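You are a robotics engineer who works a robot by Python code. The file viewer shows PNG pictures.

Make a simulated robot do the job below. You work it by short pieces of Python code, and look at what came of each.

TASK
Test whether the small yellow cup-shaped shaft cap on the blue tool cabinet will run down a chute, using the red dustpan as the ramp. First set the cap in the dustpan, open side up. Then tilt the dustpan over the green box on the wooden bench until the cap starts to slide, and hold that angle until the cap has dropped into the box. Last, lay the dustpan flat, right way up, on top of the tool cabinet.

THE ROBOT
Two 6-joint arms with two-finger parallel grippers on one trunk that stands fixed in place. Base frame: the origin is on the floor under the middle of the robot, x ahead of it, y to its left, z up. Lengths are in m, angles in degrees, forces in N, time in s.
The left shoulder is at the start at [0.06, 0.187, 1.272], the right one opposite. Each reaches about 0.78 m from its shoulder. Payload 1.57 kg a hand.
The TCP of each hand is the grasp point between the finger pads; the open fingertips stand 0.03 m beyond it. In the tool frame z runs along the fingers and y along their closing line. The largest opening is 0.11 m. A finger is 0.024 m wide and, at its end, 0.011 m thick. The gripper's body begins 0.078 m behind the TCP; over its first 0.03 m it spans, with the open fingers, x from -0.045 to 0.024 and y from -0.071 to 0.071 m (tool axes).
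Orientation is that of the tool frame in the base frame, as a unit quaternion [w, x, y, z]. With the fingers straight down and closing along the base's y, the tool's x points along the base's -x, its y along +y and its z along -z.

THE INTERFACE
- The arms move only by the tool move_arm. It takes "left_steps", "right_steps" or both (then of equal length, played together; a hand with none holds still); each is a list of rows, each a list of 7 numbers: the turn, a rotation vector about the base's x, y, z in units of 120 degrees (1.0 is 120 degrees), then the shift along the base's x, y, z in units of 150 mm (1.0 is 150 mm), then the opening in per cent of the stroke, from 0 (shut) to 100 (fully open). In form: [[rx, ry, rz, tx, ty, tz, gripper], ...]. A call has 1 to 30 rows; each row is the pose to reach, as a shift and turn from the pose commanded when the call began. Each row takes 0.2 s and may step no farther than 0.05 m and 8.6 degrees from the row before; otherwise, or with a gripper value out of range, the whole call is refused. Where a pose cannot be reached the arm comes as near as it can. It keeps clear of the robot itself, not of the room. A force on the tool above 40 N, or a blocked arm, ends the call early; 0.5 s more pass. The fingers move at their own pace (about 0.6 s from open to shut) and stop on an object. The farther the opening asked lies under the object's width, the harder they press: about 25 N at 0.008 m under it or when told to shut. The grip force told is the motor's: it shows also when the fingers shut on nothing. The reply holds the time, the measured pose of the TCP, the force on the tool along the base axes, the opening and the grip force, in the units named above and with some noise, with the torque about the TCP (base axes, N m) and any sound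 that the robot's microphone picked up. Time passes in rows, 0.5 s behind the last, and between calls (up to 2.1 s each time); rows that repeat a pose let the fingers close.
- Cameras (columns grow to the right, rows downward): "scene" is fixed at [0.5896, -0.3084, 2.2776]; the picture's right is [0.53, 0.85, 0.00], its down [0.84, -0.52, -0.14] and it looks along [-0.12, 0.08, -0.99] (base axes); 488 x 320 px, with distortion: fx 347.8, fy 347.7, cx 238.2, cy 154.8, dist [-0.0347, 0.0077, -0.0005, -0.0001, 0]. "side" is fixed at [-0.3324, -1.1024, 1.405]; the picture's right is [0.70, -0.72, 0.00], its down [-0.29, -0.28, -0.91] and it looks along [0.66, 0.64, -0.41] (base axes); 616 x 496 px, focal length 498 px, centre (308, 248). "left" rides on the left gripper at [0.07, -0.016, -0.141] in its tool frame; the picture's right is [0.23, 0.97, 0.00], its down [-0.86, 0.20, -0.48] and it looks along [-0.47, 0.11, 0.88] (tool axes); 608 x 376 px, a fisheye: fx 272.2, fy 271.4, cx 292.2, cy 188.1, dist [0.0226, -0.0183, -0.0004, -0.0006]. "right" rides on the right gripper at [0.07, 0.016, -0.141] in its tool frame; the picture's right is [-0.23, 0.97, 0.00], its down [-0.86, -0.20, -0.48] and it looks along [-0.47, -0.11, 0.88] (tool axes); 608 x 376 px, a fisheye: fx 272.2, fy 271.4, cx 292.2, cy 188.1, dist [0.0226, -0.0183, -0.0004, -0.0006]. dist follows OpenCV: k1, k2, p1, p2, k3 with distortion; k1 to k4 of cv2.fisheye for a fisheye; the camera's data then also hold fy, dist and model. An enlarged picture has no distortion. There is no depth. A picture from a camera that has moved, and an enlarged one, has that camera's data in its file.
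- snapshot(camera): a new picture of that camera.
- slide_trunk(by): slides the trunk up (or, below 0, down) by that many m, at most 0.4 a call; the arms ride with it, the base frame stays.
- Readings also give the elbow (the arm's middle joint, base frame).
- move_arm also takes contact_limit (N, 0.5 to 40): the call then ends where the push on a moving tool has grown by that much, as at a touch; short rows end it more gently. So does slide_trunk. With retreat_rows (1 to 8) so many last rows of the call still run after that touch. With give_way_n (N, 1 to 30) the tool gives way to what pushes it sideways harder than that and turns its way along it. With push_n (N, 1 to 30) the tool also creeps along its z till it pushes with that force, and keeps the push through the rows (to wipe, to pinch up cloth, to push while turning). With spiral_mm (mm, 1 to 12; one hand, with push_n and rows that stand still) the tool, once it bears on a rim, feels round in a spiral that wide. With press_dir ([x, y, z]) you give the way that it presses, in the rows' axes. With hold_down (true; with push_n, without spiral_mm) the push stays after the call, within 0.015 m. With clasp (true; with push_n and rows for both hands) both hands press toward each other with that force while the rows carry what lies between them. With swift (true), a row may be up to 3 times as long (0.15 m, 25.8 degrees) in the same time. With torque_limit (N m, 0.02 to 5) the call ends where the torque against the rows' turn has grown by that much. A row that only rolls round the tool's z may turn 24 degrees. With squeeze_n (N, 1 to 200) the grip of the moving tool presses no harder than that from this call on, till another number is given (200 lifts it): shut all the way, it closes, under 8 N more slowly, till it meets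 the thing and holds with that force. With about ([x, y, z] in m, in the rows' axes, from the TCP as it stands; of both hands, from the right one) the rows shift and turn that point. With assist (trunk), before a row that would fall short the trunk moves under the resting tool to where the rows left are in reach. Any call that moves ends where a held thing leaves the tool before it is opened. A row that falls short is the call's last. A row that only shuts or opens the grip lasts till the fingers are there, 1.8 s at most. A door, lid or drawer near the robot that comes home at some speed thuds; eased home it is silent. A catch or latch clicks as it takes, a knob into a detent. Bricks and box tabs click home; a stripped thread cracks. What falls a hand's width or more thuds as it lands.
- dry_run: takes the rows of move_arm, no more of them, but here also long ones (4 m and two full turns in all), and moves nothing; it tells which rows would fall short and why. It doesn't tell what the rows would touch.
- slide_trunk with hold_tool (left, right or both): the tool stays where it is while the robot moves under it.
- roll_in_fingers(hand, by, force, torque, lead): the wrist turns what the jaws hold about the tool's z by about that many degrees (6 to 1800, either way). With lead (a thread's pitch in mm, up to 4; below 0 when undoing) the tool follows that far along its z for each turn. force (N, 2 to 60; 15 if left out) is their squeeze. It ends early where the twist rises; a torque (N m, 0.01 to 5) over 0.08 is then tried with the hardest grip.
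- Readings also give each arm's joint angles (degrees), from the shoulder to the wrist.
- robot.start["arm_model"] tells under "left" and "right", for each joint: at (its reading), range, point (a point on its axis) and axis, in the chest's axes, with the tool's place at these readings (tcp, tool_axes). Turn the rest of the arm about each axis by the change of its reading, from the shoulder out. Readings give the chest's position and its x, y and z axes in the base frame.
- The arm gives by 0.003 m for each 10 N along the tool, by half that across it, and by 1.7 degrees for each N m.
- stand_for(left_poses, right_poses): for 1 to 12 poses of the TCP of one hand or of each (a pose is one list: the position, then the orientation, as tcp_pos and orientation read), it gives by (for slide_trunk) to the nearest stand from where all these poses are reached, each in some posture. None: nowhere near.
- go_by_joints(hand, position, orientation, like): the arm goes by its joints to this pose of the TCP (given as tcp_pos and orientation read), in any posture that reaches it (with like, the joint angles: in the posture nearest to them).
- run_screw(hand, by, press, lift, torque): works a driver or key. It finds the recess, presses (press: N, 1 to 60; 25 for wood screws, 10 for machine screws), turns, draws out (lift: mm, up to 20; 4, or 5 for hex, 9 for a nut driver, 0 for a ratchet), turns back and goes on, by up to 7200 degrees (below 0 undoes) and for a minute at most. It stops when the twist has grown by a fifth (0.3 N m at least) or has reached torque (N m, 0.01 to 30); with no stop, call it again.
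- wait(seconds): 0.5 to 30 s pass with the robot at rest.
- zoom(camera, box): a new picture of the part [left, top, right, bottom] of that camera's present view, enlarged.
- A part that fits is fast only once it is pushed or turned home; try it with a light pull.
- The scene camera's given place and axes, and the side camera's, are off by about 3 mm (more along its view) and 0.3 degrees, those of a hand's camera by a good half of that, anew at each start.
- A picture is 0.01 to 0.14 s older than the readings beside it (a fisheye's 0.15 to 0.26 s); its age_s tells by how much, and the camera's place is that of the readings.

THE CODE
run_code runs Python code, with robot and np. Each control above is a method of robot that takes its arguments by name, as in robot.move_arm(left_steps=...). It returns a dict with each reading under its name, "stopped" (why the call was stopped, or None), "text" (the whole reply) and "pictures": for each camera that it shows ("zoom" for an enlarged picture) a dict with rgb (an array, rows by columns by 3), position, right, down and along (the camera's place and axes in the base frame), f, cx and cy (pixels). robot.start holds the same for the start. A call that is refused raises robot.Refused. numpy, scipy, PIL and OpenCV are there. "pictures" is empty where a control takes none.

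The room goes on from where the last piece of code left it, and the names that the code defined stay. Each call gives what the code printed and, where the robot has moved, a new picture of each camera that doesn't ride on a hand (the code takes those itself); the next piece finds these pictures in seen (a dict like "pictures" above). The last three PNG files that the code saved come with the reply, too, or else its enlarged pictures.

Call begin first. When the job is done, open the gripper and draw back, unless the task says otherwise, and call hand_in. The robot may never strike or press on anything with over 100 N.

Request:
begin()

```text
The code runs in /workdir/runs/start0.
clock: 0.0
left_tcp_pos: [0.4056, -0.0219, 1.2231]
left_orientation: [-0.001, 0.0, 1.0, 0.002]
left_wrist_force: [-0.2, 0.6, -0.8]
left_wrist_torque: [0.01, 0.03, 0.02]
left_gripper_width: 0.11
left_grip_force: 0.0
left_joint angles: [-31.0, 25.8, 0.0, 83.1, 0.0, 71.1, 31.0]
left_elbow: [0.1902, 0.1086, 1.5149]
right_tcp_pos: [0.068, -0.5412, 1.3086]
right_orientation: [0.0, -0.001, 1.0, 0.001]
right_wrist_force: [-0.5, -0.4, 0.1]
right_wrist_torque: [0.01, 0.01, 0.02]
right_gripper_width: 0.11
right_grip_force: 0.0
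right_joint angles: [88.8, 13.1, 0.0, 82.4, 0.0, 84.5, -88.8]
right_elbow: [0.0635, -0.282, 1.545]
trunk travel left (down, up): [-0.8, 0.19]
chest position: [0.0001, -0.0023, 1.2716]
chest axes: [[1.0, 0.0, -0.0002], [0.0, 1.0, 0.0015], [0.0002, -0.0015, 1.0]]
at 0 s; pictures: scene, side
```

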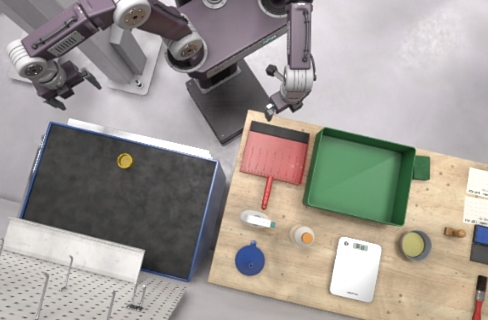

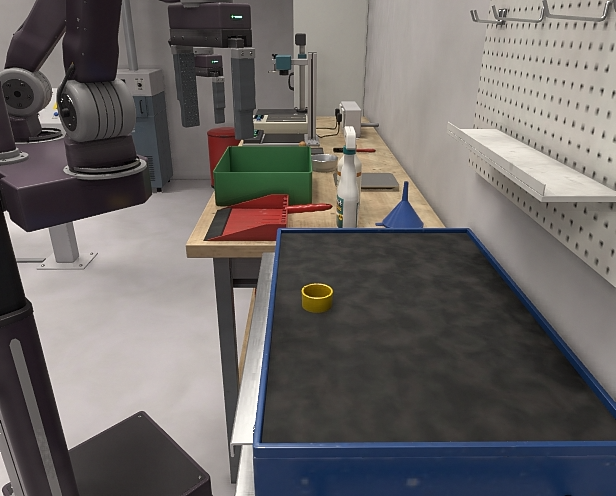

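```python
import numpy as np, cv2
from PIL import Image
print(robot.start.keys())
for k,v in robot.start['pictures'].items():
    print(k,{a:(b if a!='rgb' else b.shape) for a,b in v.items()})
print(robot.start['arm_model'])
def save(p,name):
    Image.fromarray(p['rgb']).save(name)
z1=robot.zoom(camera='scene',box=[220,100,340,220])['pictures']['zoom']; save(z1,'z1.png')
z2=robot.zoom(camera='side',box=[180,120,380,280])['pictures']['zoom']; save(z2,'z2.png')
z3=robot.zoom(camera='side',box=[270,260,370,340])['pictures']['zoom']; save(z3,'z3.png')
for z in (z1,z2,z3): print({a:(b if a!='rgb' else b.shape) for a,b in z.items()})
```

```text
dict_keys(['stopped', 'text', 'clock', 'left_tcp_pos', 'left_orientation', 'left_wrist_force', 'left_wrist_torque', 'left_gripper_width', 'left_grip_force', 'left_joint angles', 'left_elbow', 'right_tcp_pos', 'right_orientation', 'right_wrist_force', 'right_wrist_torque', 'right_gripper_width', 'right_grip_force', 'right_joint angles', 'right_elbow', 'trunk travel left (down, up)', 'chest position', 'chest axes', 'pictures', 'arm_model'])
scene {'position': array([ 0.5896, -0.3084,  2.2776]), 'right': array([0.5296, 0.8482, 0.    ]), 'down': array([ 0.8395, -0.5242, -0.143 ]), 'along': array([-0.1213,  0.0758, -0.9897]), 'f': 347.8, 'cx': 238.2, 'cy': 154.8, 'fy': 347.7, 'dist': array([-0.0347,  0.0077, -0.0005, -0.0001,  0.    ]), 'model': 'radial', 'age_s': 0.047, 'rgb': (320, 488, 3)}
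right {'position': array([-9.0000e-04, -5.2460e-01,  1.4498e+00]), 'right': array([ 2.258e-01,  9.741e-01, -8.000e-04]), 'down': array([ 0.856 , -0.198 ,  0.4776]), 'along': array([ 0.4651, -0.1086, -0.8786]), 'f': 272.2, 'cx': 292.2, 'cy': 188.1, 'fy': 271.4, 'dist': array([ 0.0226, -0.0183, -0.0004, -0.0006]), 'model': 'fisheye', 'age_s': 0.225, 'rgb': (376, 608, 3)}
left {'position': array([ 0.3349, -0.0393,  1.3628]), 'right': array([-2.268e-01,  9.739e-01,  8.000e-04]), 'down': array([0.8554, 0.1989, 0.4781]), 'along': array([ 0.4656,  0.1092, -0.8783]), 'f': 272.2, 'cx': 292.2, 'cy': 188.1, 'fy': 271.4, 'dist': array([ 0.0226, -0.0183, -0.0004, -0.0006]), 'model': 'fisheye', 'age_s': 0.235, 'rgb': (376, 608, 3)}
side {'position': array([-0.3324, -1.1024,  1.405 ]), 'right': array([ 0.6971, -0.7169,  0.    ]), 'down': array([-0.2911, -0.283 , -0.9139]), 'along': array([ 0.6552,  0.6371, -0.406 ]), 'f': 498.4, 'cx': 308.0, 'cy': 248.0, 'age_s': 0.036, 'rgb': (496, 616, 3)}
{'left': {'at': [-31.01, 25.77, 0.0, 83.07, 0.02, 71.14, 31.02], 'range': [[-129.0, 129.0], [-18.0, 155.0], [0.0, 0.0], [2.0, 147.0], [-164.0, 164.0], [-55.0, 115.0], [-172.0, 172.0]], 'point': [[0.0598, 0.1891, -0.0999], [0.0598, 0.1892, 0.0001], [0.0917, 0.1701, 0.0773], [0.192, 0.1101, 0.243], [0.2664, 0.0653, 0.2487], [0.4051, -0.0181, 0.1936], [0.4051, -0.0182, 0.1236]], 'axis': [[-0.0002, 0.0015, 1.0], [0.5153, 0.857, -0.0012], [0.0, 0.0, 0.0], [0.5153, 0.857, -0.0012], [-0.8112, 0.4881, 0.3221], [0.5152, 0.8571, -0.0015], [-0.0002, 0.0018, 1.0]], 'slides': [False, False, False, False, False, False, False], 'tcp': [0.4051, -0.0185, -0.0494], 'tool_axes': [[-1.0, -0.0001, -0.0002], [-0.0001, 1.0, -0.0018], [0.0002, -0.0018, -1.0]]}, 'right': {'at': [88.81, 13.13, 0.0, 82.39, -0.01, 84.46, -88.81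], 'range': [[-129.0, 129.0], [-18.0, 155.0], [0.0, 0.0], [2.0, 147.0], [-164.0, 164.0], [-55.0, 115.0], [-172.0, 172.0]], 'point': [[0.0598, -0.1857, -0.0994], [0.0598, -0.1855, 0.0006], [0.0602, -0.2048, 0.0841], [0.0618, -0.2825, 0.2714], [0.0635, -0.3657, 0.297], [0.067, -0.5358, 0.2808], [0.067, -0.5359, 0.2108]], 'axis': [[0.0002, -0.0015, -1.0], [0.9998, 0.0208, 0.0001], [0.0, 0.0, 0.0], [0.9998, 0.0208, 0.0001], [0.0208, -0.9953, -0.0947], [0.9998, 0.0209, 0.0], [0.0001, -0.0019, -1.0]], 'slides': [False, False, False, False, False, False, False], 'tcp': [0.0671, -0.5363, 0.0378], 'tool_axes': [[-1.0, 0.0, -0.0001], [0.0, 1.0, -0.0019], [0.0001, -0.0019, -1.0]]}}
{'position': array([ 0.5896, -0.3084,  2.2776]), 'right': array([0.5296, 0.8482, 0.    ]), 'down': array([ 0.8395, -0.5242, -0.143 ]), 'along': array([-0.1213,  0.0758, -0.9897]), 'f': 926.1, 'cx': 132.1, 'cy': 146.5, 'age_s': 0.047, 'rgb': (321, 488, 3)}
{'position': array([-0.3324, -1.1024,  1.405 ]), 'right': array([ 0.6971, -0.7169,  0.    ]), 'down': array([-0.2911, -0.283 , -0.9139]), 'along': array([ 0.6552,  0.6371, -0.406 ]), 'f': 1535.0, 'cx': 394.2, 'cy': 395.8, 'age_s': 0.036, 'rgb': (496, 616, 3)}
{'position': array([-0.3324, -1.1024,  1.405 ]), 'right': array([ 0.6971, -0.7169,  0.    ]), 'down': array([-0.2911, -0.283 , -0.9139]), 'along': array([ 0.6552,  0.6371, -0.406 ]), 'f': 3070.0, 'cx': 234.1, 'cy': -72.3, 'age_s': 0.036, 'rgb': (496, 616, 3)}
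at 0 s; pictures: z1.png, z2.png, z3.png
```

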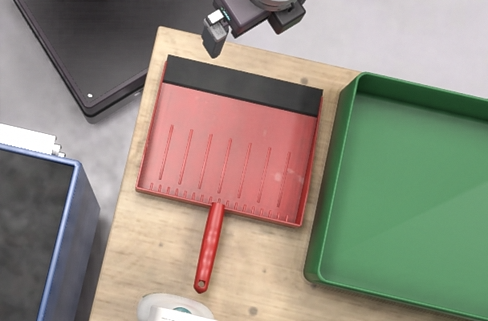

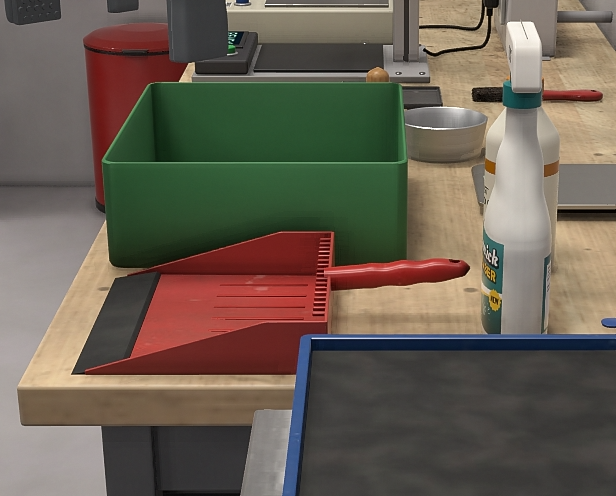

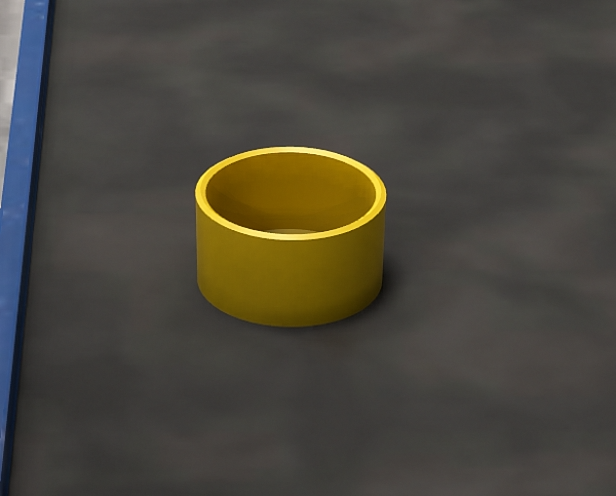

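```python
from scipy.spatial.transform import Rotation as Rot
def ray(p,uv):
    u,v=uv
    K=np.array([[p['f'],0,p['cx']],[0,p.get('fy',p['f']),p['cy']],[0,0,1.]])
    pt=np.array([[[u,v]]],float)
    m=p.get('model')
    if m=='fisheye': xy=cv2.fisheye.undistortPoints(pt,K,np.array(p['dist'],float))[0,0]
    elif m=='radial': xy=cv2.undistortPoints(pt,K,np.array(p['dist'],float))[0,0]
    else: xy=np.array([(u-K[0,2])/K[0,0],(v-K[1,2])/K[1,1]])
    d=xy[0]*np.array(p['right'])+xy[1]*np.array(p['down'])+np.array(p['along'])
    return np.array(p['position']),d/np.linalg.norm(d)
def proj(p,X):
    X=np.atleast_2d(np.array(X,float))-p['position']
    c=np.stack([X@p['right'],X@p['down'],X@p['along']],1)
    K=np.array([[p['f'],0,p['cx']],[0,p.get('fy',p['f']),p['cy']],[0,0,1.]])
    m=p.get('model')
    if m=='fisheye': return cv2.fisheye.projectPoints(c[None],np.zeros(3),np.zeros(3),K,np.array(p['dist'],float))[0][0]
    d=np.array(p['dist'],float) if m=='radial' else np.zeros(5)
    return cv2.projectPoints(c,np.zeros(3),np.zeros(3),K,d)[0][:,0]
def onz(p,uv,z):
    o,d=ray(p,uv); return o+d*(z-o[2])/d[2]
def tri(*obs):
    A=np.zeros((3,3));b=np.zeros(3);rs=[]
    for p,uv in obs:
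        o,d=ray(p,uv);M=np.eye(3)-np.outer(d,d);A+=M;b+=M@o;rs.append((o,M))
    X=np.linalg.solve(A,b)
    return X.round(4),[round(float(np.linalg.norm(M@(X-o))),4) for o,M in rs]
np.set_printoptions(precision=4,suppress=True)
S0=robot.start['pictures']
z4=robot.zoom(camera='scene',box=[100,140,150,180])['pictures']['zoom']; save(z4,'z4.png')
save(S0['left'],'l.png');save(S0['right'],'r.png')
print('cap',tri((S0['scene'],(125,160.5)),(z3,(291,193))))
print('lip corner near',tri((z1,(168,55)),(z2,(72,374))))
print('lip corner far',tri((z1,(323,90)),(z2,(116,278))))
print('handle end',tri((z1,(200,293)),(z2,(469,268))))
print('handle root',tri((z1,(218,203)),(z2,(327,277))))
print('back top near',tri((z1,(136,190)),(z2,(329,322))))
print('back top far',tri((z1,(302,226)),(z2,(333,233))))
print('box corner',tri((z1,(360,73)),(z2,(104,161))))
print('box corner',tri((z1,(318,280)),(z2,(406,161))))
print('box corner',tri((S0['scene'],(415,148)),(z2,(151,84))))
print('box corner',tri((S0['scene'],(404,225)),(z2,(401,84))))
print('cab',tri((S0['scene'],(219,160)),(S0['side'],(278,229))))
print('cab',tri((S0['scene'],(190,281)),(S0['side'],(469,229))))
print('cab',tri((S0['scene'],(50,122)),(S0['side'],(254,446))))
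```

```text
cap (array([ 0.2245, -0.5824,  0.9846]), [0.0006, 0.0006])
lip corner near (array([ 0.3296, -0.0813,  0.8979]), [0.0002, 0.0002])
lip corner far (array([0.5004, 0.0892, 0.8975]), [0.0001, 0.0001])
handle end (array([ 0.6556, -0.236 ,  0.9481]), [0.0001, 0.0001])
handle root (array([ 0.5626, -0.1455,  0.941 ]), [0.0015, 0.0015])
back top near (array([ 0.4827, -0.2348,  0.9437]), [0.0004, 0.0004])
back top far (array([ 0.6536, -0.0601,  0.942 ]), [0.0002, 0.0002])
box corner (array([0.5149, 0.1149, 1.0079]), [0.0, 0.0])
box corner (array([ 0.7225, -0.0935,  1.0068]), [0.0006, 0.0006])
box corner (array([0.7623, 0.363 , 1.0055]), [0.0003, 0.0003])
box corner (array([0.9729, 0.1604, 1.0036]), [0.0035, 0.0035])
cab (array([ 0.4078, -0.2813,  0.9646]), [0.0012, 0.0012])
cab (array([ 0.7308, -0.6046,  0.9618]), [0.0012, 0.0012])
cab (array([-0.0687, -0.761 ,  0.9686]), [0.0006, 0.0006])
at 0 s; pictures: z4.png, l.png, r.png
```

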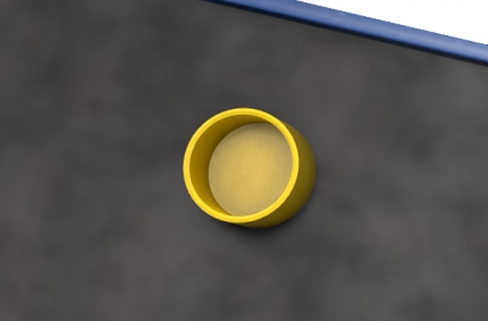

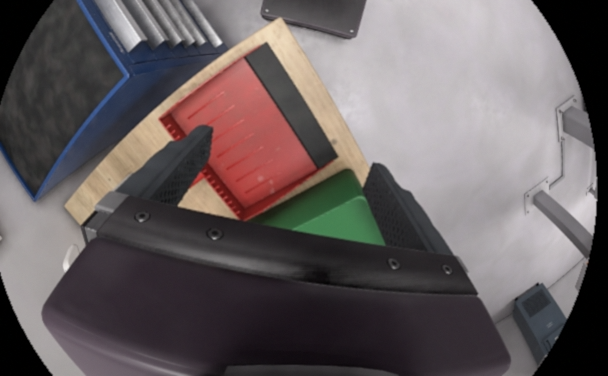

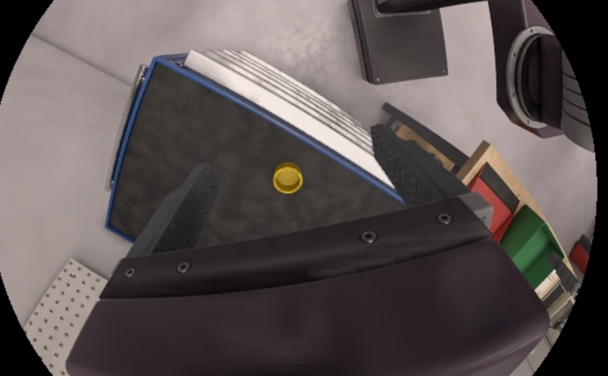

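```python
s2=np.sqrt(.5)
def B(u,v,z): return np.array([(u+v)*s2,(v-u)*s2,z])
def UV(X): X=np.array(X); return np.array([(X[0]-X[1])*s2,(X[0]+X[1])*s2,X[2]])
z5=robot.zoom(camera='scene',box=[225,165,345,265])['pictures']['zoom']; save(z5,'z5.png')
z6=robot.zoom(camera='side',box=[270,175,350,235])['pictures']['zoom']; save(z6,'z6.png')
z7=robot.zoom(camera='scene',box=[0,110,240,320])['pictures']['zoom']; save(z7,'z7.png')
print('cap',tri((z4,(241,166)),(z3,(291,193))))
for uv in [(184,166),(298,166),(241,108),(241,223)]: print(onz(z4,uv,0.9846))
```

```text
cap (array([ 0.2241, -0.5837,  0.9853]), [0.0, 0.0])
[ 0.2097 -0.6065  0.9846]
[ 0.238  -0.5612  0.9846]
[ 0.1998 -0.5704  0.9846]
[ 0.2473 -0.597   0.9846]
at 0 s; pictures: z5.png, z6.png, z7.png
```

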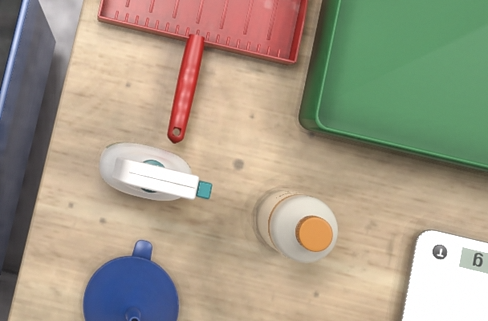

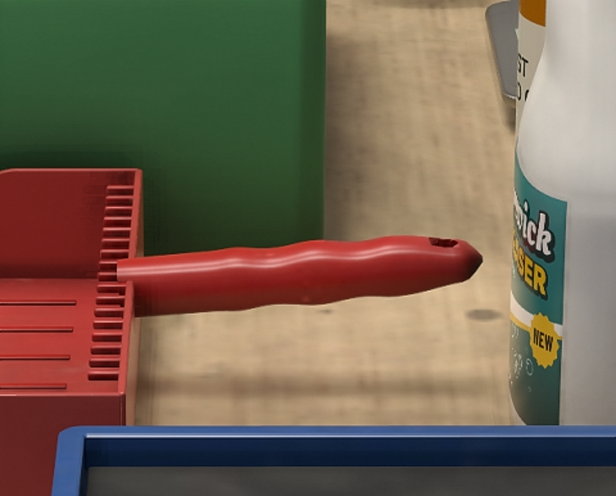

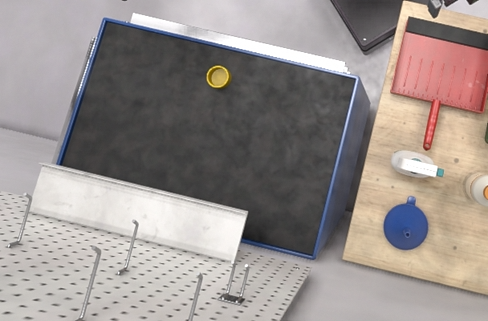

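```python
def T(*o):
    X,e=tri(*o); return UV(X),e
print('spray top',T((z5,(152,177)),(z2,(523,24))))
print('shelf',T((z7,(248,211)),(S0['side'],(448,123))))
print('shelf',T((z7,(41,164)),(S0['side'],(545,183))))
print('hook',T((z7,(26,196)),(S0['side'],(543,3))))
print('handle hole',T((z5,(177,131)),(z6,(443,241))))
print('handle root',T((z5,(196,35)),(z6,(118,262))))
print('bottle2 top', UV(onz(z5,(314,232),1.1)))

def qR(q): return Rot.from_quat([q[1],q[2],q[3],q[0]])
def Rq(R): x,y,z,w=R.as_quat(); return [w,x,y,z]
Rdown=Rot.from_matrix(np.diag([-1.,1,-1]))
def Rz(a): return Rot.from_euler('z',a,degrees=True)
def down(yaw): return Rz(yaw)*Rdown
last=dict(robot.start)
cmd={h:[np.array(last[h+'_tcp_pos'],float),qR(last[h+'_orientation']),100.] for h in ('left','right')}
def sync(h,r=None):
    r=r or last
    cmd[h][0]=np.array(r[h+'_tcp_pos'],float); cmd[h][1]=qR(r[h+'_orientation'])
def rows_to(h,pos=None,R=None,g=None,step=0.03,astep=6,hold=0,ease=False):
    p0,R0,g0=cmd[h]
    pos=p0 if pos is None else np.array(pos,float); R=R0 if R is None else R; g=g0 if g is None else g
    d=pos-p0; rv=np.degrees((R*R0.inv()).as_rotvec())
    n=max(1,int(np.ceil(max(np.linalg.norm(d)/step,np.linalg.norm(rv)/astep)*(1.571 if ease else 1))))
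    ts=[(i+1)/n for i in range(n)]
    if ease: ts=[(1-np.cos(np.pi*t))/2 for t in ts]
    ts+= [1.]*hold
    return [[*(rv*t/120),*(d*t/0.15),g] for t in ts],(pos,R,g)
def show(r,h):
    R=qR(r[h+'_orientation'])
    print(h,'t',r['clock'],'stop',r['stopped'],'pos',np.array(r[h+'_tcp_pos']),'uvz',UV(r[h+'_tcp_pos']),'Rerr',np.degrees((R*cmd[h][1].inv()).as_rotvec()).round(1),'F',r[h+'_wrist_force'],'T',r[h+'_wrist_torque'],'w',r[h+'_gripper_width'],'gf',r[h+'_grip_force'],'j',r[h+'_joint angles'])
    for l in r['text'].splitlines():
        if any(k in l.lower() for k in ('sound','short','heard','thud','microphone')): print('  !',l)
def move(h,pos=None,R=None,g=None,step=0.03,astep=6,hold=0,ease=False,quiet=False,**kw):
    global last
    rows,tgt=rows_to(h,pos,R,g,step,astep,hold,ease)
    assert len(rows)<=30,len(rows)
    r=robot.move_arm(**{h+'_steps':[[float(x) for x in row] for row in rows]},**kw)
    last=r
    cmd[h]=list(tgt)
    if r['stopped']: sync(h,r)
    if not quiet or r['stopped']: show(r,h)
    return r
def dry(h,pos=None,R=None):
    rows,_=rows_to(h,pos,R,None,0.05,8.5)
    print(robot.dry_run(**{h+'_steps':[[float(x) for x in row] for row in rows]})['text'])
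def snap(c,name=None):
    p=robot.snapshot(camera=c)['pictures'][c]
    if name: save(p,name)
    return p
def zoom(c,box,name=None):
    p=robot.zoom(camera=c,box=[int(b) for b in box])['pictures']['zoom']
    if name: save(p,name)
    return p
dry('left',[0.25,0.45,1.25],down(0))
dry('right',[0.2241,-0.5837,1.10],down(-45))
print(robot.stand_for(right_poses=[[0.2241,-0.5837,0.98]+Rq(down(-45)),list(B(0.44,0.296,0.925))+Rq(down(-45)),list(B(0.54,0.296,0.94))+Rq(down(-45)),list(B(0.54,0.296,1.2))+Rq(down(-45))])['text'])
```

```text
spray top (array([0.6689, 0.2655, 1.1712]), [0.0002, 0.0002])
shelf (array([ 0.8265, -0.0386,  1.234 ]), [0.0026, 0.0026])
shelf (array([ 0.8284, -0.4567,  1.2383]), [0.0002, 0.0002])
hook (array([ 0.8432, -0.3403,  1.4323]), [0.002, 0.002])
handle hole (array([0.617 , 0.2956, 0.9556]), [0.0, 0.0])
handle root (array([0.5001, 0.2939, 0.9488]), [0.0001, 0.0001])
bottle2 top [0.6881 0.4459 1.1   ]
every row is in reach
every row is in reach
by: None
at 0 s; pictures: scene, side
```

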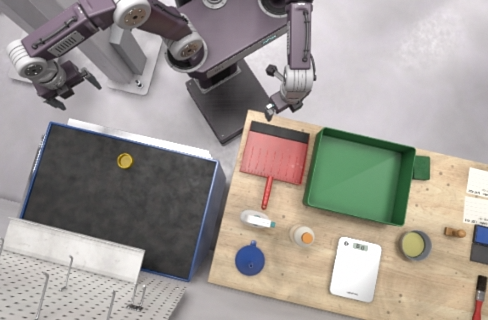

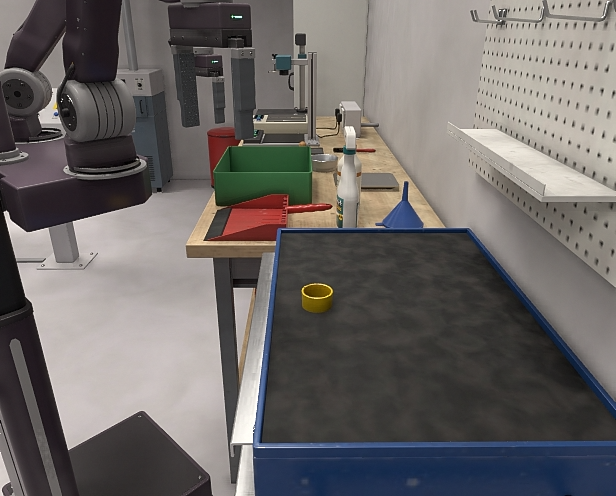

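```python
print('bench corner',T((z1,(158,27)),(z2,(18,386))))
U=B(1,0,0);V=B(0,1,0);Z=np.array([0,0,1.])
def Rax(ax,a): return Rot.from_rotvec(np.array(ax)*np.radians(a))
move('left',[0.22,0.45,1.27],down(30),ease=True,step=0.04)
R1=Rax(V,-15)*down(-45)
print('tool z in uv',UV(R1.apply([0,0,1])),'x',UV(R1.apply([1,0,0])))
G1=B(0.535,0.295,0.9415)
pre=G1-R1.apply([0,0,1])*0.13
dry('right',pre,R1)
dry('right',G1,R1)
```

```text
bench corner (array([0.2507, 0.1509, 0.8979]), [0.0005, 0.0005])
left t 5.2 stop None pos [0.2197 0.45   1.269 ] uvz [-0.1628  0.4735  1.269 ] Rerr [ 0.1 -0.3 -0.1] F [-0.3, -0.2, 0.0] T [0.01, 0.01, 0.0] w 0.11 gf 0.0 j [58.9, 4.9, 0.0, 102.4, 0.2, 72.6, -29.1]
tool z in uv [ 0.2588  0.     -0.9659] x [-0.9659  0.     -0.2588]
every row is in reach
every row is in reach
at 5 s; pictures: scene, side
```

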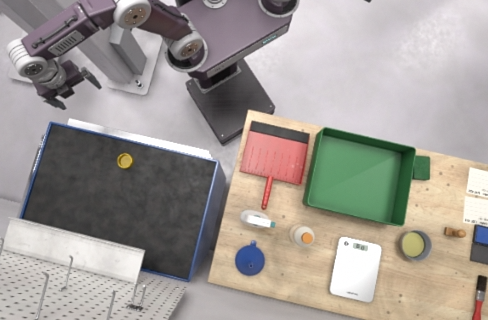

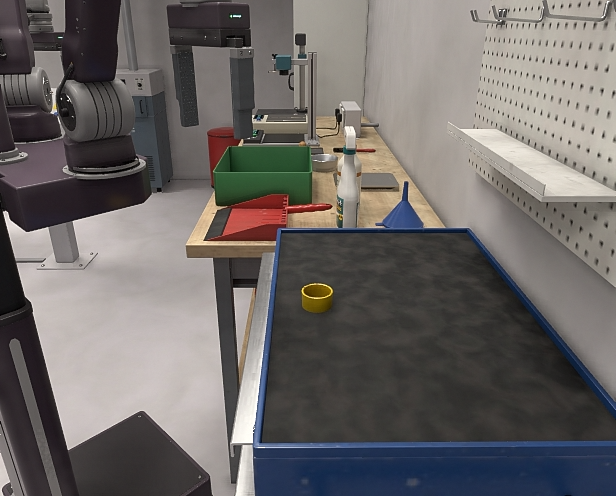

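```python
move('right',B(0.47,0.12,1.22),R1,g=55,ease=True,step=0.04)
move('right',pre,R1,ease=True)
pr=snap('right','r.png')
za=zoom('side',[200,100,400,260],'z1.png')
print(proj(pr,[G1,B(0.617,0.2956,0.9556),B(0.5001,0.2939,0.9488)]))
```

```text
right t 10.0 stop None pos [ 0.4165 -0.2444  1.2198] uvz [0.4673 0.1217 1.2198] Rerr [-0.1 -0.  -0.1] F [-0.8, -0.4, 0.4] T [0.03, -0.02, 0.0] w 0.0608 gf 0.1 j [2.5, 8.7, 0.0, 110.5, -13.2, 50.3, 50.0]
right t 13.2 stop None pos [ 0.5623 -0.1445  1.067 ] uvz [0.4998 0.2954 1.067 ] Rerr [-0.1  0.1 -0.1] F [-0.3, -0.3, -0.1] T [0.0, 0.05, 0.03] w 0.0608 gf 0.0 j [-10.8, 51.2, 0.0, 75.3, -17.3, 46.4, 67.1]
[[291.0079 122.6358]
 [307.8701 188.0464]
 [281.8975  95.6972]]
at 13 s; pictures: scene, side, r.png, z1.png
```

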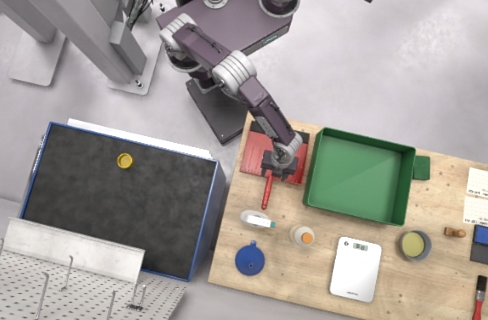

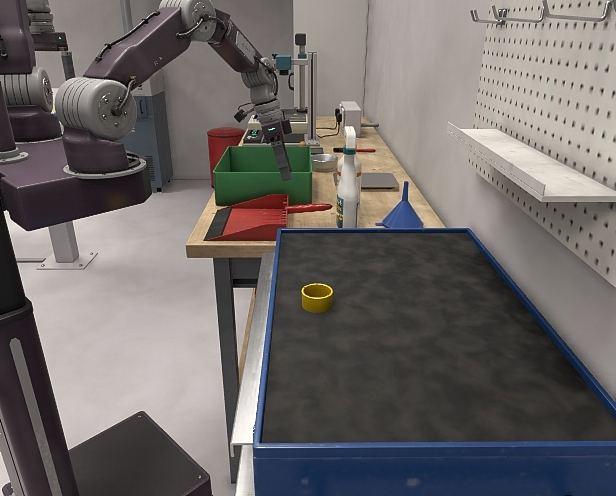

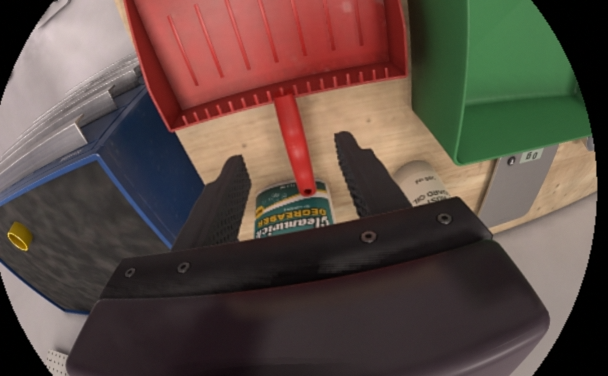

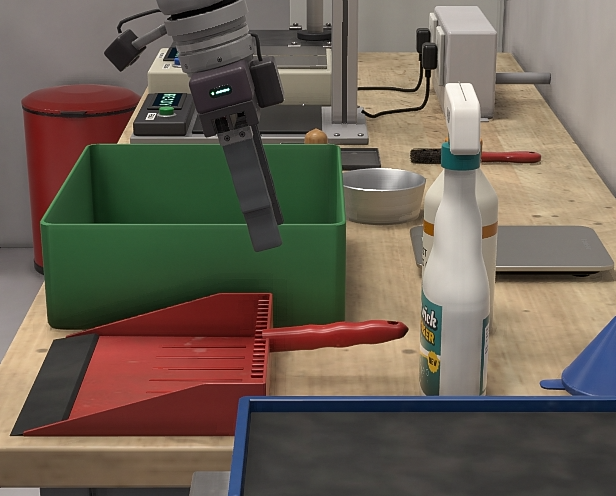

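```python
G1=B(0.535,0.2955,0.9415)
move('right',G1-R1.apply([0,0,1])*0.05,R1,ease=True,step=0.02)
move('right',G1,R1,step=0.01,contact_limit=5)
pr=snap('right','r.png')
za=zoom('side',[240,160,360,256],'z1.png')
```

```text
right t 14.8 stop None pos [ 0.5779 -0.1596  0.9914] uvz [0.5215 0.2958 0.9914] Rerr [-0.2  0.2  0. ] F [-0.8, 0.0, 2.4] T [-0.08, 0.09, 0.0] w 0.0609 gf 1.0 j [-8.8, 63.4, 0.0, 68.8, -19.0, 40.5, 67.6]
right t 17.0 stop stopped in row 5 (right hand): the force on the tool changed by as much as was asked; the commanded pose now lies on the row's line, as far along as the tool got pos [ 0.5848 -0.1635  0.9602] uvz [0.5291 0.2979 0.9602] Rerr [0. 0. 0.] F [-1.3, 0.0, 1.8] T [0.01, 0.05, -0.03] w 0.0606 gf 0.1 j [-8.1, 68.7, 0.0, 64.6, -19.3, 39.3, 67.4]
at 17 s; pictures: scene, side, r.png, z1.png
```

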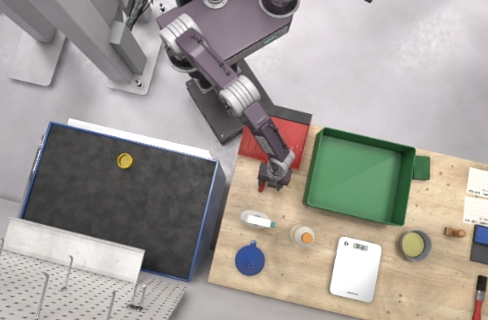

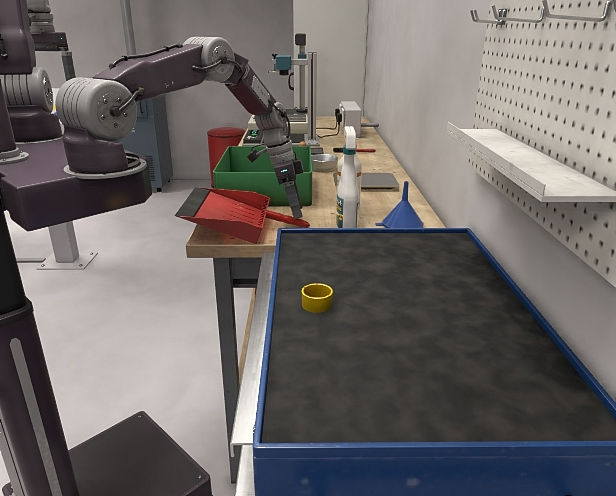

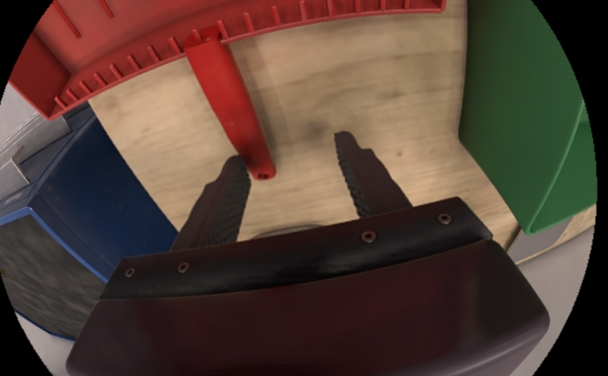

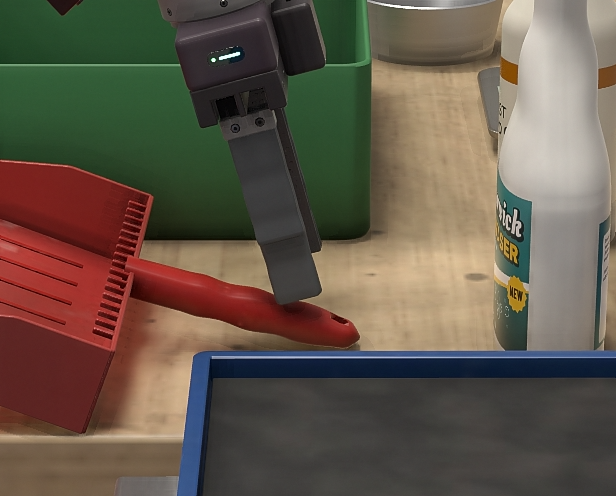

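```python
print(last['text'])
zb=zoom('scene',[220,90,340,210],'z2.png')
zc=zoom('side',[160,160,340,270],'z3.png')
print('tcp proj',proj(za,[last['right_tcp_pos'],np.array(last['right_tcp_pos'])+R1.apply([0,0.036,0.03]),np.array(last['right_tcp_pos'])+R1.apply([0,-0.036,0.03])]))
print('back bottom near corner',UV(onz(za,(85,432),0.8975)))
print('hole',T((za,(340,320)),(pr,(263,176))))
print('root',T((za,(128,258)),(pr,(203,28))))
```

```text
clock: 17.0
left_tcp_pos: [0.2221, 0.4524, 1.2665]
left_orientation: [0.002, -0.258, 0.966, -0.001]
left_wrist_force: [0.5, 0.0, 0.2]
left_wrist_torque: [0.0, -0.02, -0.01]
left_gripper_width: 0.11
left_grip_force: 0.1
left_joint angles: [58.8, 5.0, 0.0, 102.2, 0.2, 72.6, -29.0]
left_elbow: [0.0905, 0.2377, 1.5528]
right_tcp_pos: [0.5848, -0.1635, 0.9602]
right_orientation: [0.12, 0.379, 0.916, -0.052]
right_wrist_force: [-1.3, 0.0, 1.8]
right_wrist_torque: [0.01, 0.05, -0.03]
right_gripper_width: 0.0606
right_grip_force: 0.1
right_joint angles: [-8.1, 68.7, 0.0, 64.6, -19.3, 39.3, 67.4]
right_elbow: [0.3377, -0.149, 1.3435]
right joints allow a turn about the tool's z of: [100.0, -240.0]
trunk travel left (down, up): [-0.8, 0.19]
chest position: [0.0016, 0.001, 1.2711]
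chest axes: [[1.0, 0.0, -0.0013], [0.0, 1.0, -0.0007], [0.0013, 0.0007, 1.0]]
stopped in row 5 (right hand): the force on the tool changed by as much as was asked; the commanded pose now lies on the row's line, as far along as the tool got
tcp proj [[286.5804 219.291 ]
 [301.5826 247.8799]
 [301.1796 292.9677]]
back bottom near corner [0.4294 0.1556 0.8975]
hole (array([0.5588, 0.2698, 0.9138]), [0.0016, 0.0016])
root (array([0.4408, 0.277 , 0.9456]), [0.0038, 0.0038])
at 17 s; pictures: z2.png, z3.png
```

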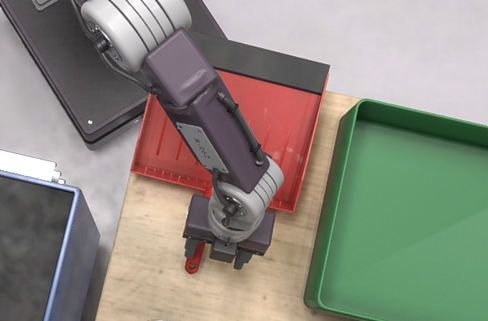

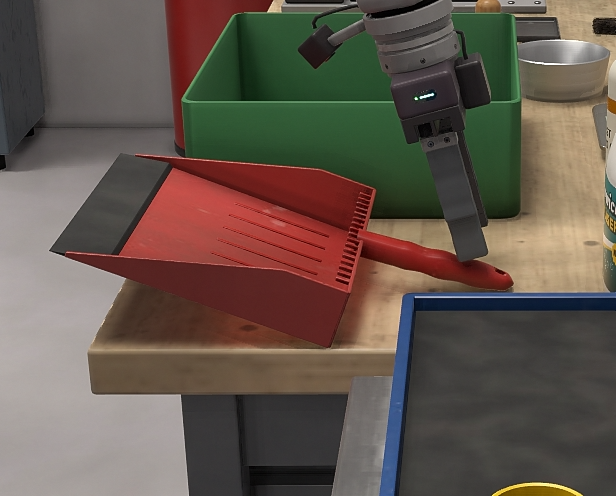

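```python
p=cmd['right'][0].copy()
move('right',p+Z*0.045,R1,step=0.003)
move('right',p+Z*0.10-U*0.04,R1,step=0.015,ease=True)
pr=snap('right','r.png')
zb=zoom('scene',[220,90,340,210],'z2.png')
zc=zoom('side',[160,160,340,270],'z3.png')
```

```text
right t 20.5 stop None pos [ 0.584  -0.1622  1.0064] uvz [0.5276 0.2983 1.0064] Rerr [-0.1  0.1 -0.1] F [0.2, 0.3, 0.2] T [0.0, -0.01, 0.01] w 0.0606 gf 0.1 j [-8.2, 62.0, 0.0, 67.9, -18.0, 42.4, 65.7]
right t 22.4 stop None pos [ 0.5557 -0.1346  1.0601] uvz [0.4881 0.2978 1.0601] Rerr [-0.1 -0.  -0.1] F [-0.2, 0.7, -0.3] T [0.02, 0.0, 0.02] w 0.0606 gf 0.2 j [-12.0, 50.9, 0.0, 77.8, -18.2, 44.4, 69.4]
at 22 s; pictures: scene, side, r.png, z2.png, z3.png
```

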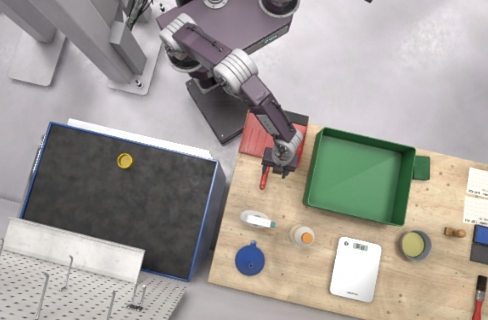

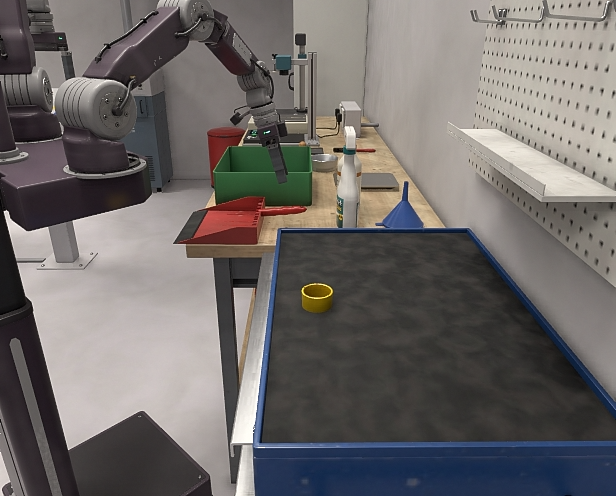

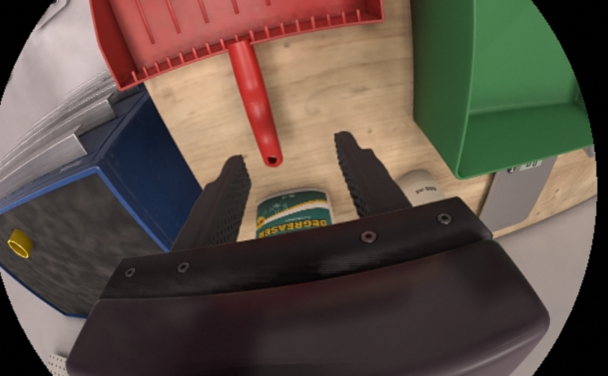

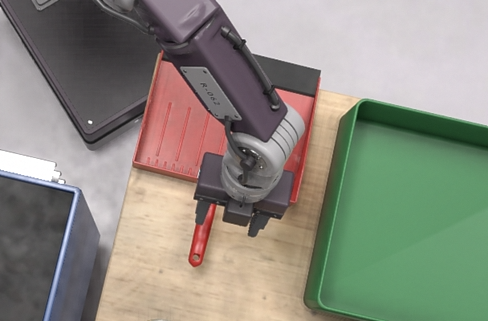

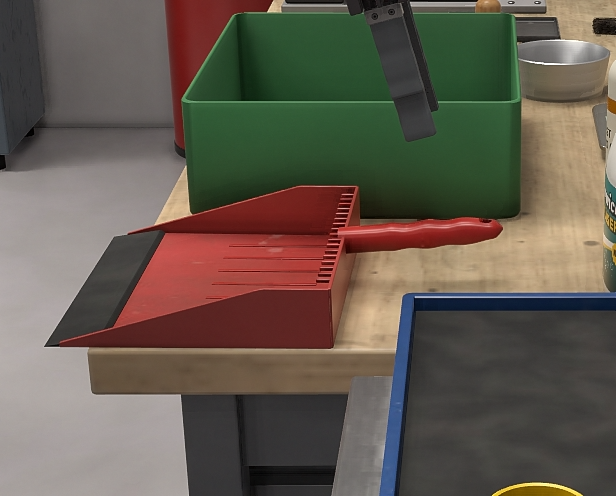

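```python
print('hole',T((zc,(484,220)),(zb,(196,258))),T((zc,(484,220)),(pr,(273,160))))
print('root',T((zc,(338,229)),(pr,(238,41))))
print('lip',UV(onz(zc,(44,346),0.8975)),UV(onz(zc,(114,236),0.8975)))
print('back top',UV(onz(zc,(331,289),0.943)),UV(onz(zc,(358,186),0.943)))
print('back top hand',UV(onz(pr,(119,91),0.943)),UV(onz(pr,(382,20),0.943)))
print('handle hand',UV(onz(pr,(273,160),0.9556)),UV(onz(pr,(238,41),0.9488)))
```

```text
hole (array([0.5458, 0.272 , 0.9561]), [0.0013, 0.0013]) (array([0.546 , 0.2705, 0.9579]), [0.0018, 0.0018])
root (array([0.4272, 0.2732, 0.9486]), [0.0009, 0.0009])
lip [0.2151 0.16   0.8975] [0.2199 0.4025 0.8975]
back top [0.4315 0.1576 0.943 ] [0.4355 0.4007 0.943 ]
back top hand [0.4308 0.143  0.943 ] [0.4337 0.396  0.943 ]
handle hand [0.5498 0.2702 0.9556] [0.4262 0.2731 0.9488]
at 22 s; pictures: none, as the robot has not moved
```

```python
R1=Rz(-1)*Rax(V,-10)*down(-45)
G1=B(0.461,0.273,0.9415)
a1=R1.apply([0,0,1])
move('right',G1-a1*0.10,R1,g=70,ease=True,step=0.02)
move('right',G1-a1*0.055,R1,step=0.01,contact_limit=3)
pr=snap('right','r.png')
zc=zoom('side',[160,160,340,270],'z3.png')
print(proj(pr,[G1,B(0.546,0.271,0.9556),B(0.427,0.2732,0.9488)]))
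```

```text
right t 23.9 stop None pos [ 0.5046 -0.1208  1.0391] uvz [0.4422 0.2714 1.0391] Rerr [-0.  -0.1 -0.1] F [-0.7, -0.6, 0.2] T [0.02, 0.01, 0.02] w 0.0769 gf 0.0 j [-13.0, 47.0, 0.0, 90.6, -13.9, 37.9, 69.6]
right t 26.3 stop None pos [ 0.5112 -0.1256  0.9943] uvz [0.4503 0.2727 0.9943] Rerr [ 0.   0.  -0.1] F [-1.1, -0.2, 0.2] T [0.03, -0.02, 0.0] w 0.0769 gf 0.1 j [-12.2, 53.9, 0.0, 88.5, -15.4, 33.2, 70.8]
[[292.7348 148.2402]
 [313.4675 234.992 ]
 [281.3638 111.828 ]]
at 26 s; pictures: scene, side, r.png, z3.png
```

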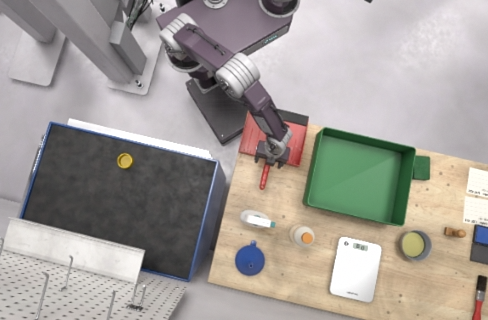

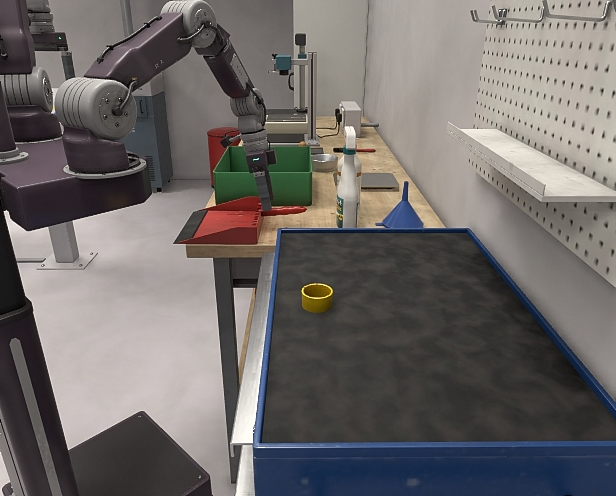

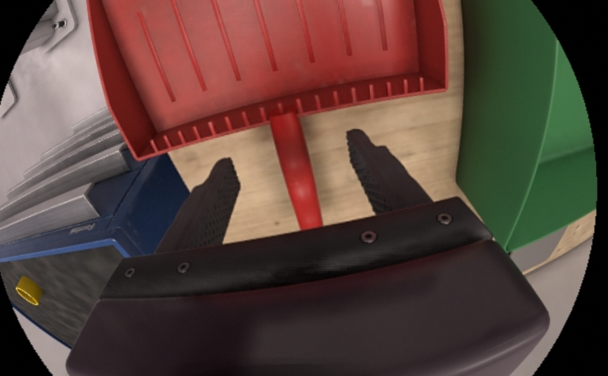

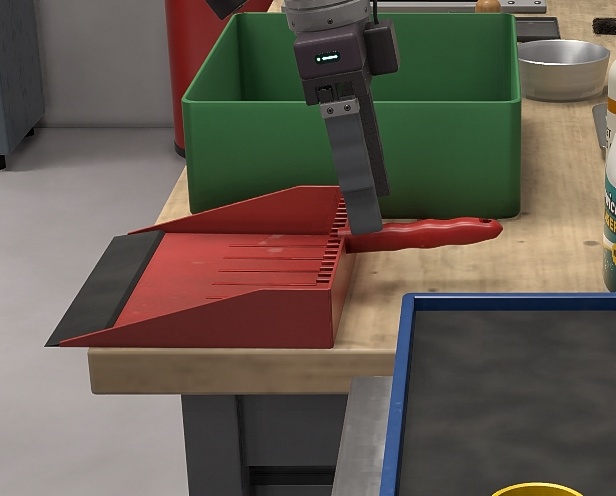

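```python
G1=B(0.462,0.2735,0.9415)
move('right',G1,R1,step=0.008,contact_limit=3)
pr=snap('right','r.png')
zc=zoom('side',[160,160,340,270],'z3.png')
```

```text
right t 28.9 stop None pos [ 0.5199 -0.1324  0.9415] uvz [0.4612 0.274  0.9415] Rerr [ 0.   0.  -0.1] F [-0.7, 0.3, -0.9] T [-0.01, 0.02, 0.0] w 0.0769 gf 0.0 j [-11.0, 62.9, 0.0, 83.4, -17.1, 29.3, 71.7]
at 29 s; pictures: scene, side, r.png, z3.png
```

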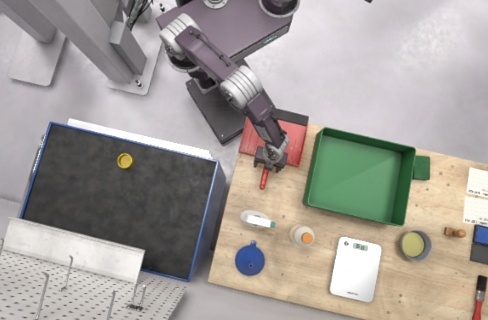

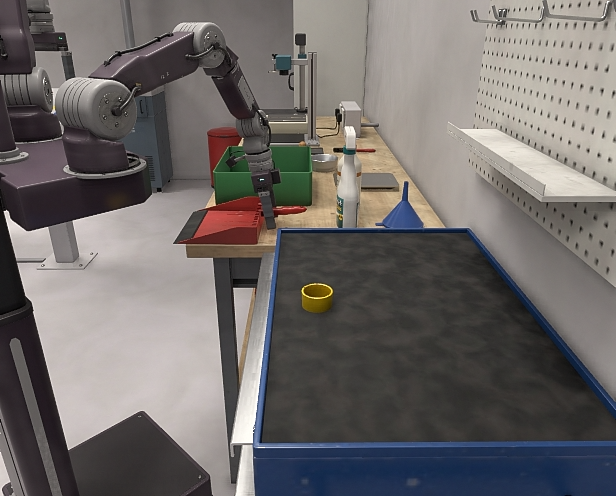

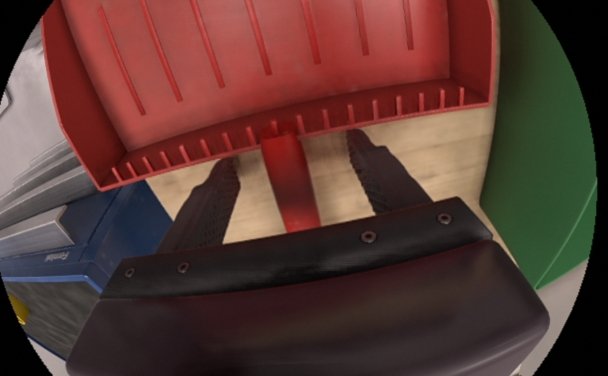

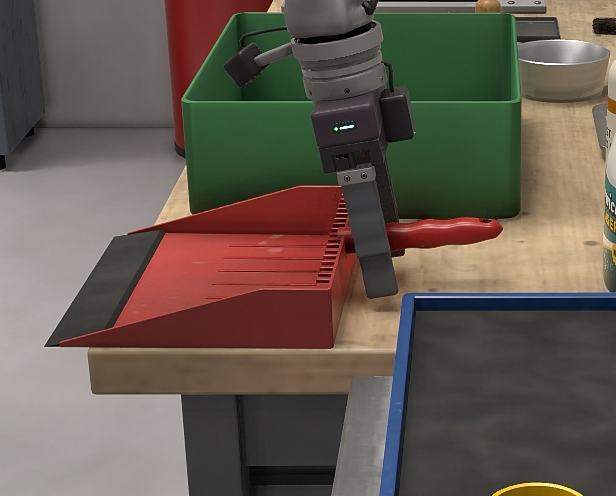

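```python
move('right',G1-V*0.001,g=35,hold=1)
move('right',g=0,hold=4)
r0=robot.wait(seconds=1); show(r0,'right')
move('right',cmd['right'][0]+Z*0.025,step=0.005,ease=True)
r=robot.wait(seconds=2); show(r,'right')
pr=snap('right','r.png')
zc=zoom('side',[160,160,340,270],'z3.png')
```

```text
right t 29.7 stop None pos [ 0.5193 -0.1336  0.9406] uvz [0.4617 0.2727 0.9406] Rerr [ 0.   0.  -0.1] F [-0.4, 0.3, 0.3] T [0.02, -0.01, -0.01] w 0.0387 gf 0.0 j [-11.0, 62.8, 0.0, 83.6, -17.2, 29.3, 71.7]
right t 31.3 stop None pos [ 0.5189 -0.1331  0.9408] uvz [0.461  0.2728 0.9408] Rerr [-0.1  0.1  0.1] F [-0.8, -0.1, 0.3] T [-0.06, -0.23, 0.0] w 0.0218 gf 25.1 j [-11.1, 62.7, 0.0, 83.8, -17.5, 29.2, 72.0]
right t 32.3 stop None pos [ 0.5177 -0.1325  0.9419] uvz [0.4598 0.2724 0.9419] Rerr [-0.1  0.1  0.1] F [0.0, 1.2, 0.3] T [-0.1, -0.22, 0.03] w 0.0218 gf 25.0 j [-11.1, 62.7, 0.0, 83.7, -17.5, 29.2, 72.1]
right t 34.5 stop None pos [ 0.5179 -0.134   0.9657] uvz [0.461  0.2715 0.9657] Rerr [ 0.  -0.2  0. ] F [-0.1, -0.7, -2.7] T [-0.16, -0.2, -0.03] w 0.0218 gf 25.1 j [-11.0, 58.8, 0.0, 85.7, -16.5, 30.7, 70.8]
right t 36.5 stop None pos [ 0.5179 -0.1341  0.9657] uvz [0.461  0.2714 0.9657] Rerr [ 0.  -0.2  0. ] F [-0.3, 0.9, -1.6] T [-0.19, -0.18, 0.03] w 0.0218 gf 25.1 j [-11.0, 58.8, 0.0, 85.7, -16.5, 30.7, 70.8]
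at 37 s; pictures: scene, side, r.png, z3.png
```

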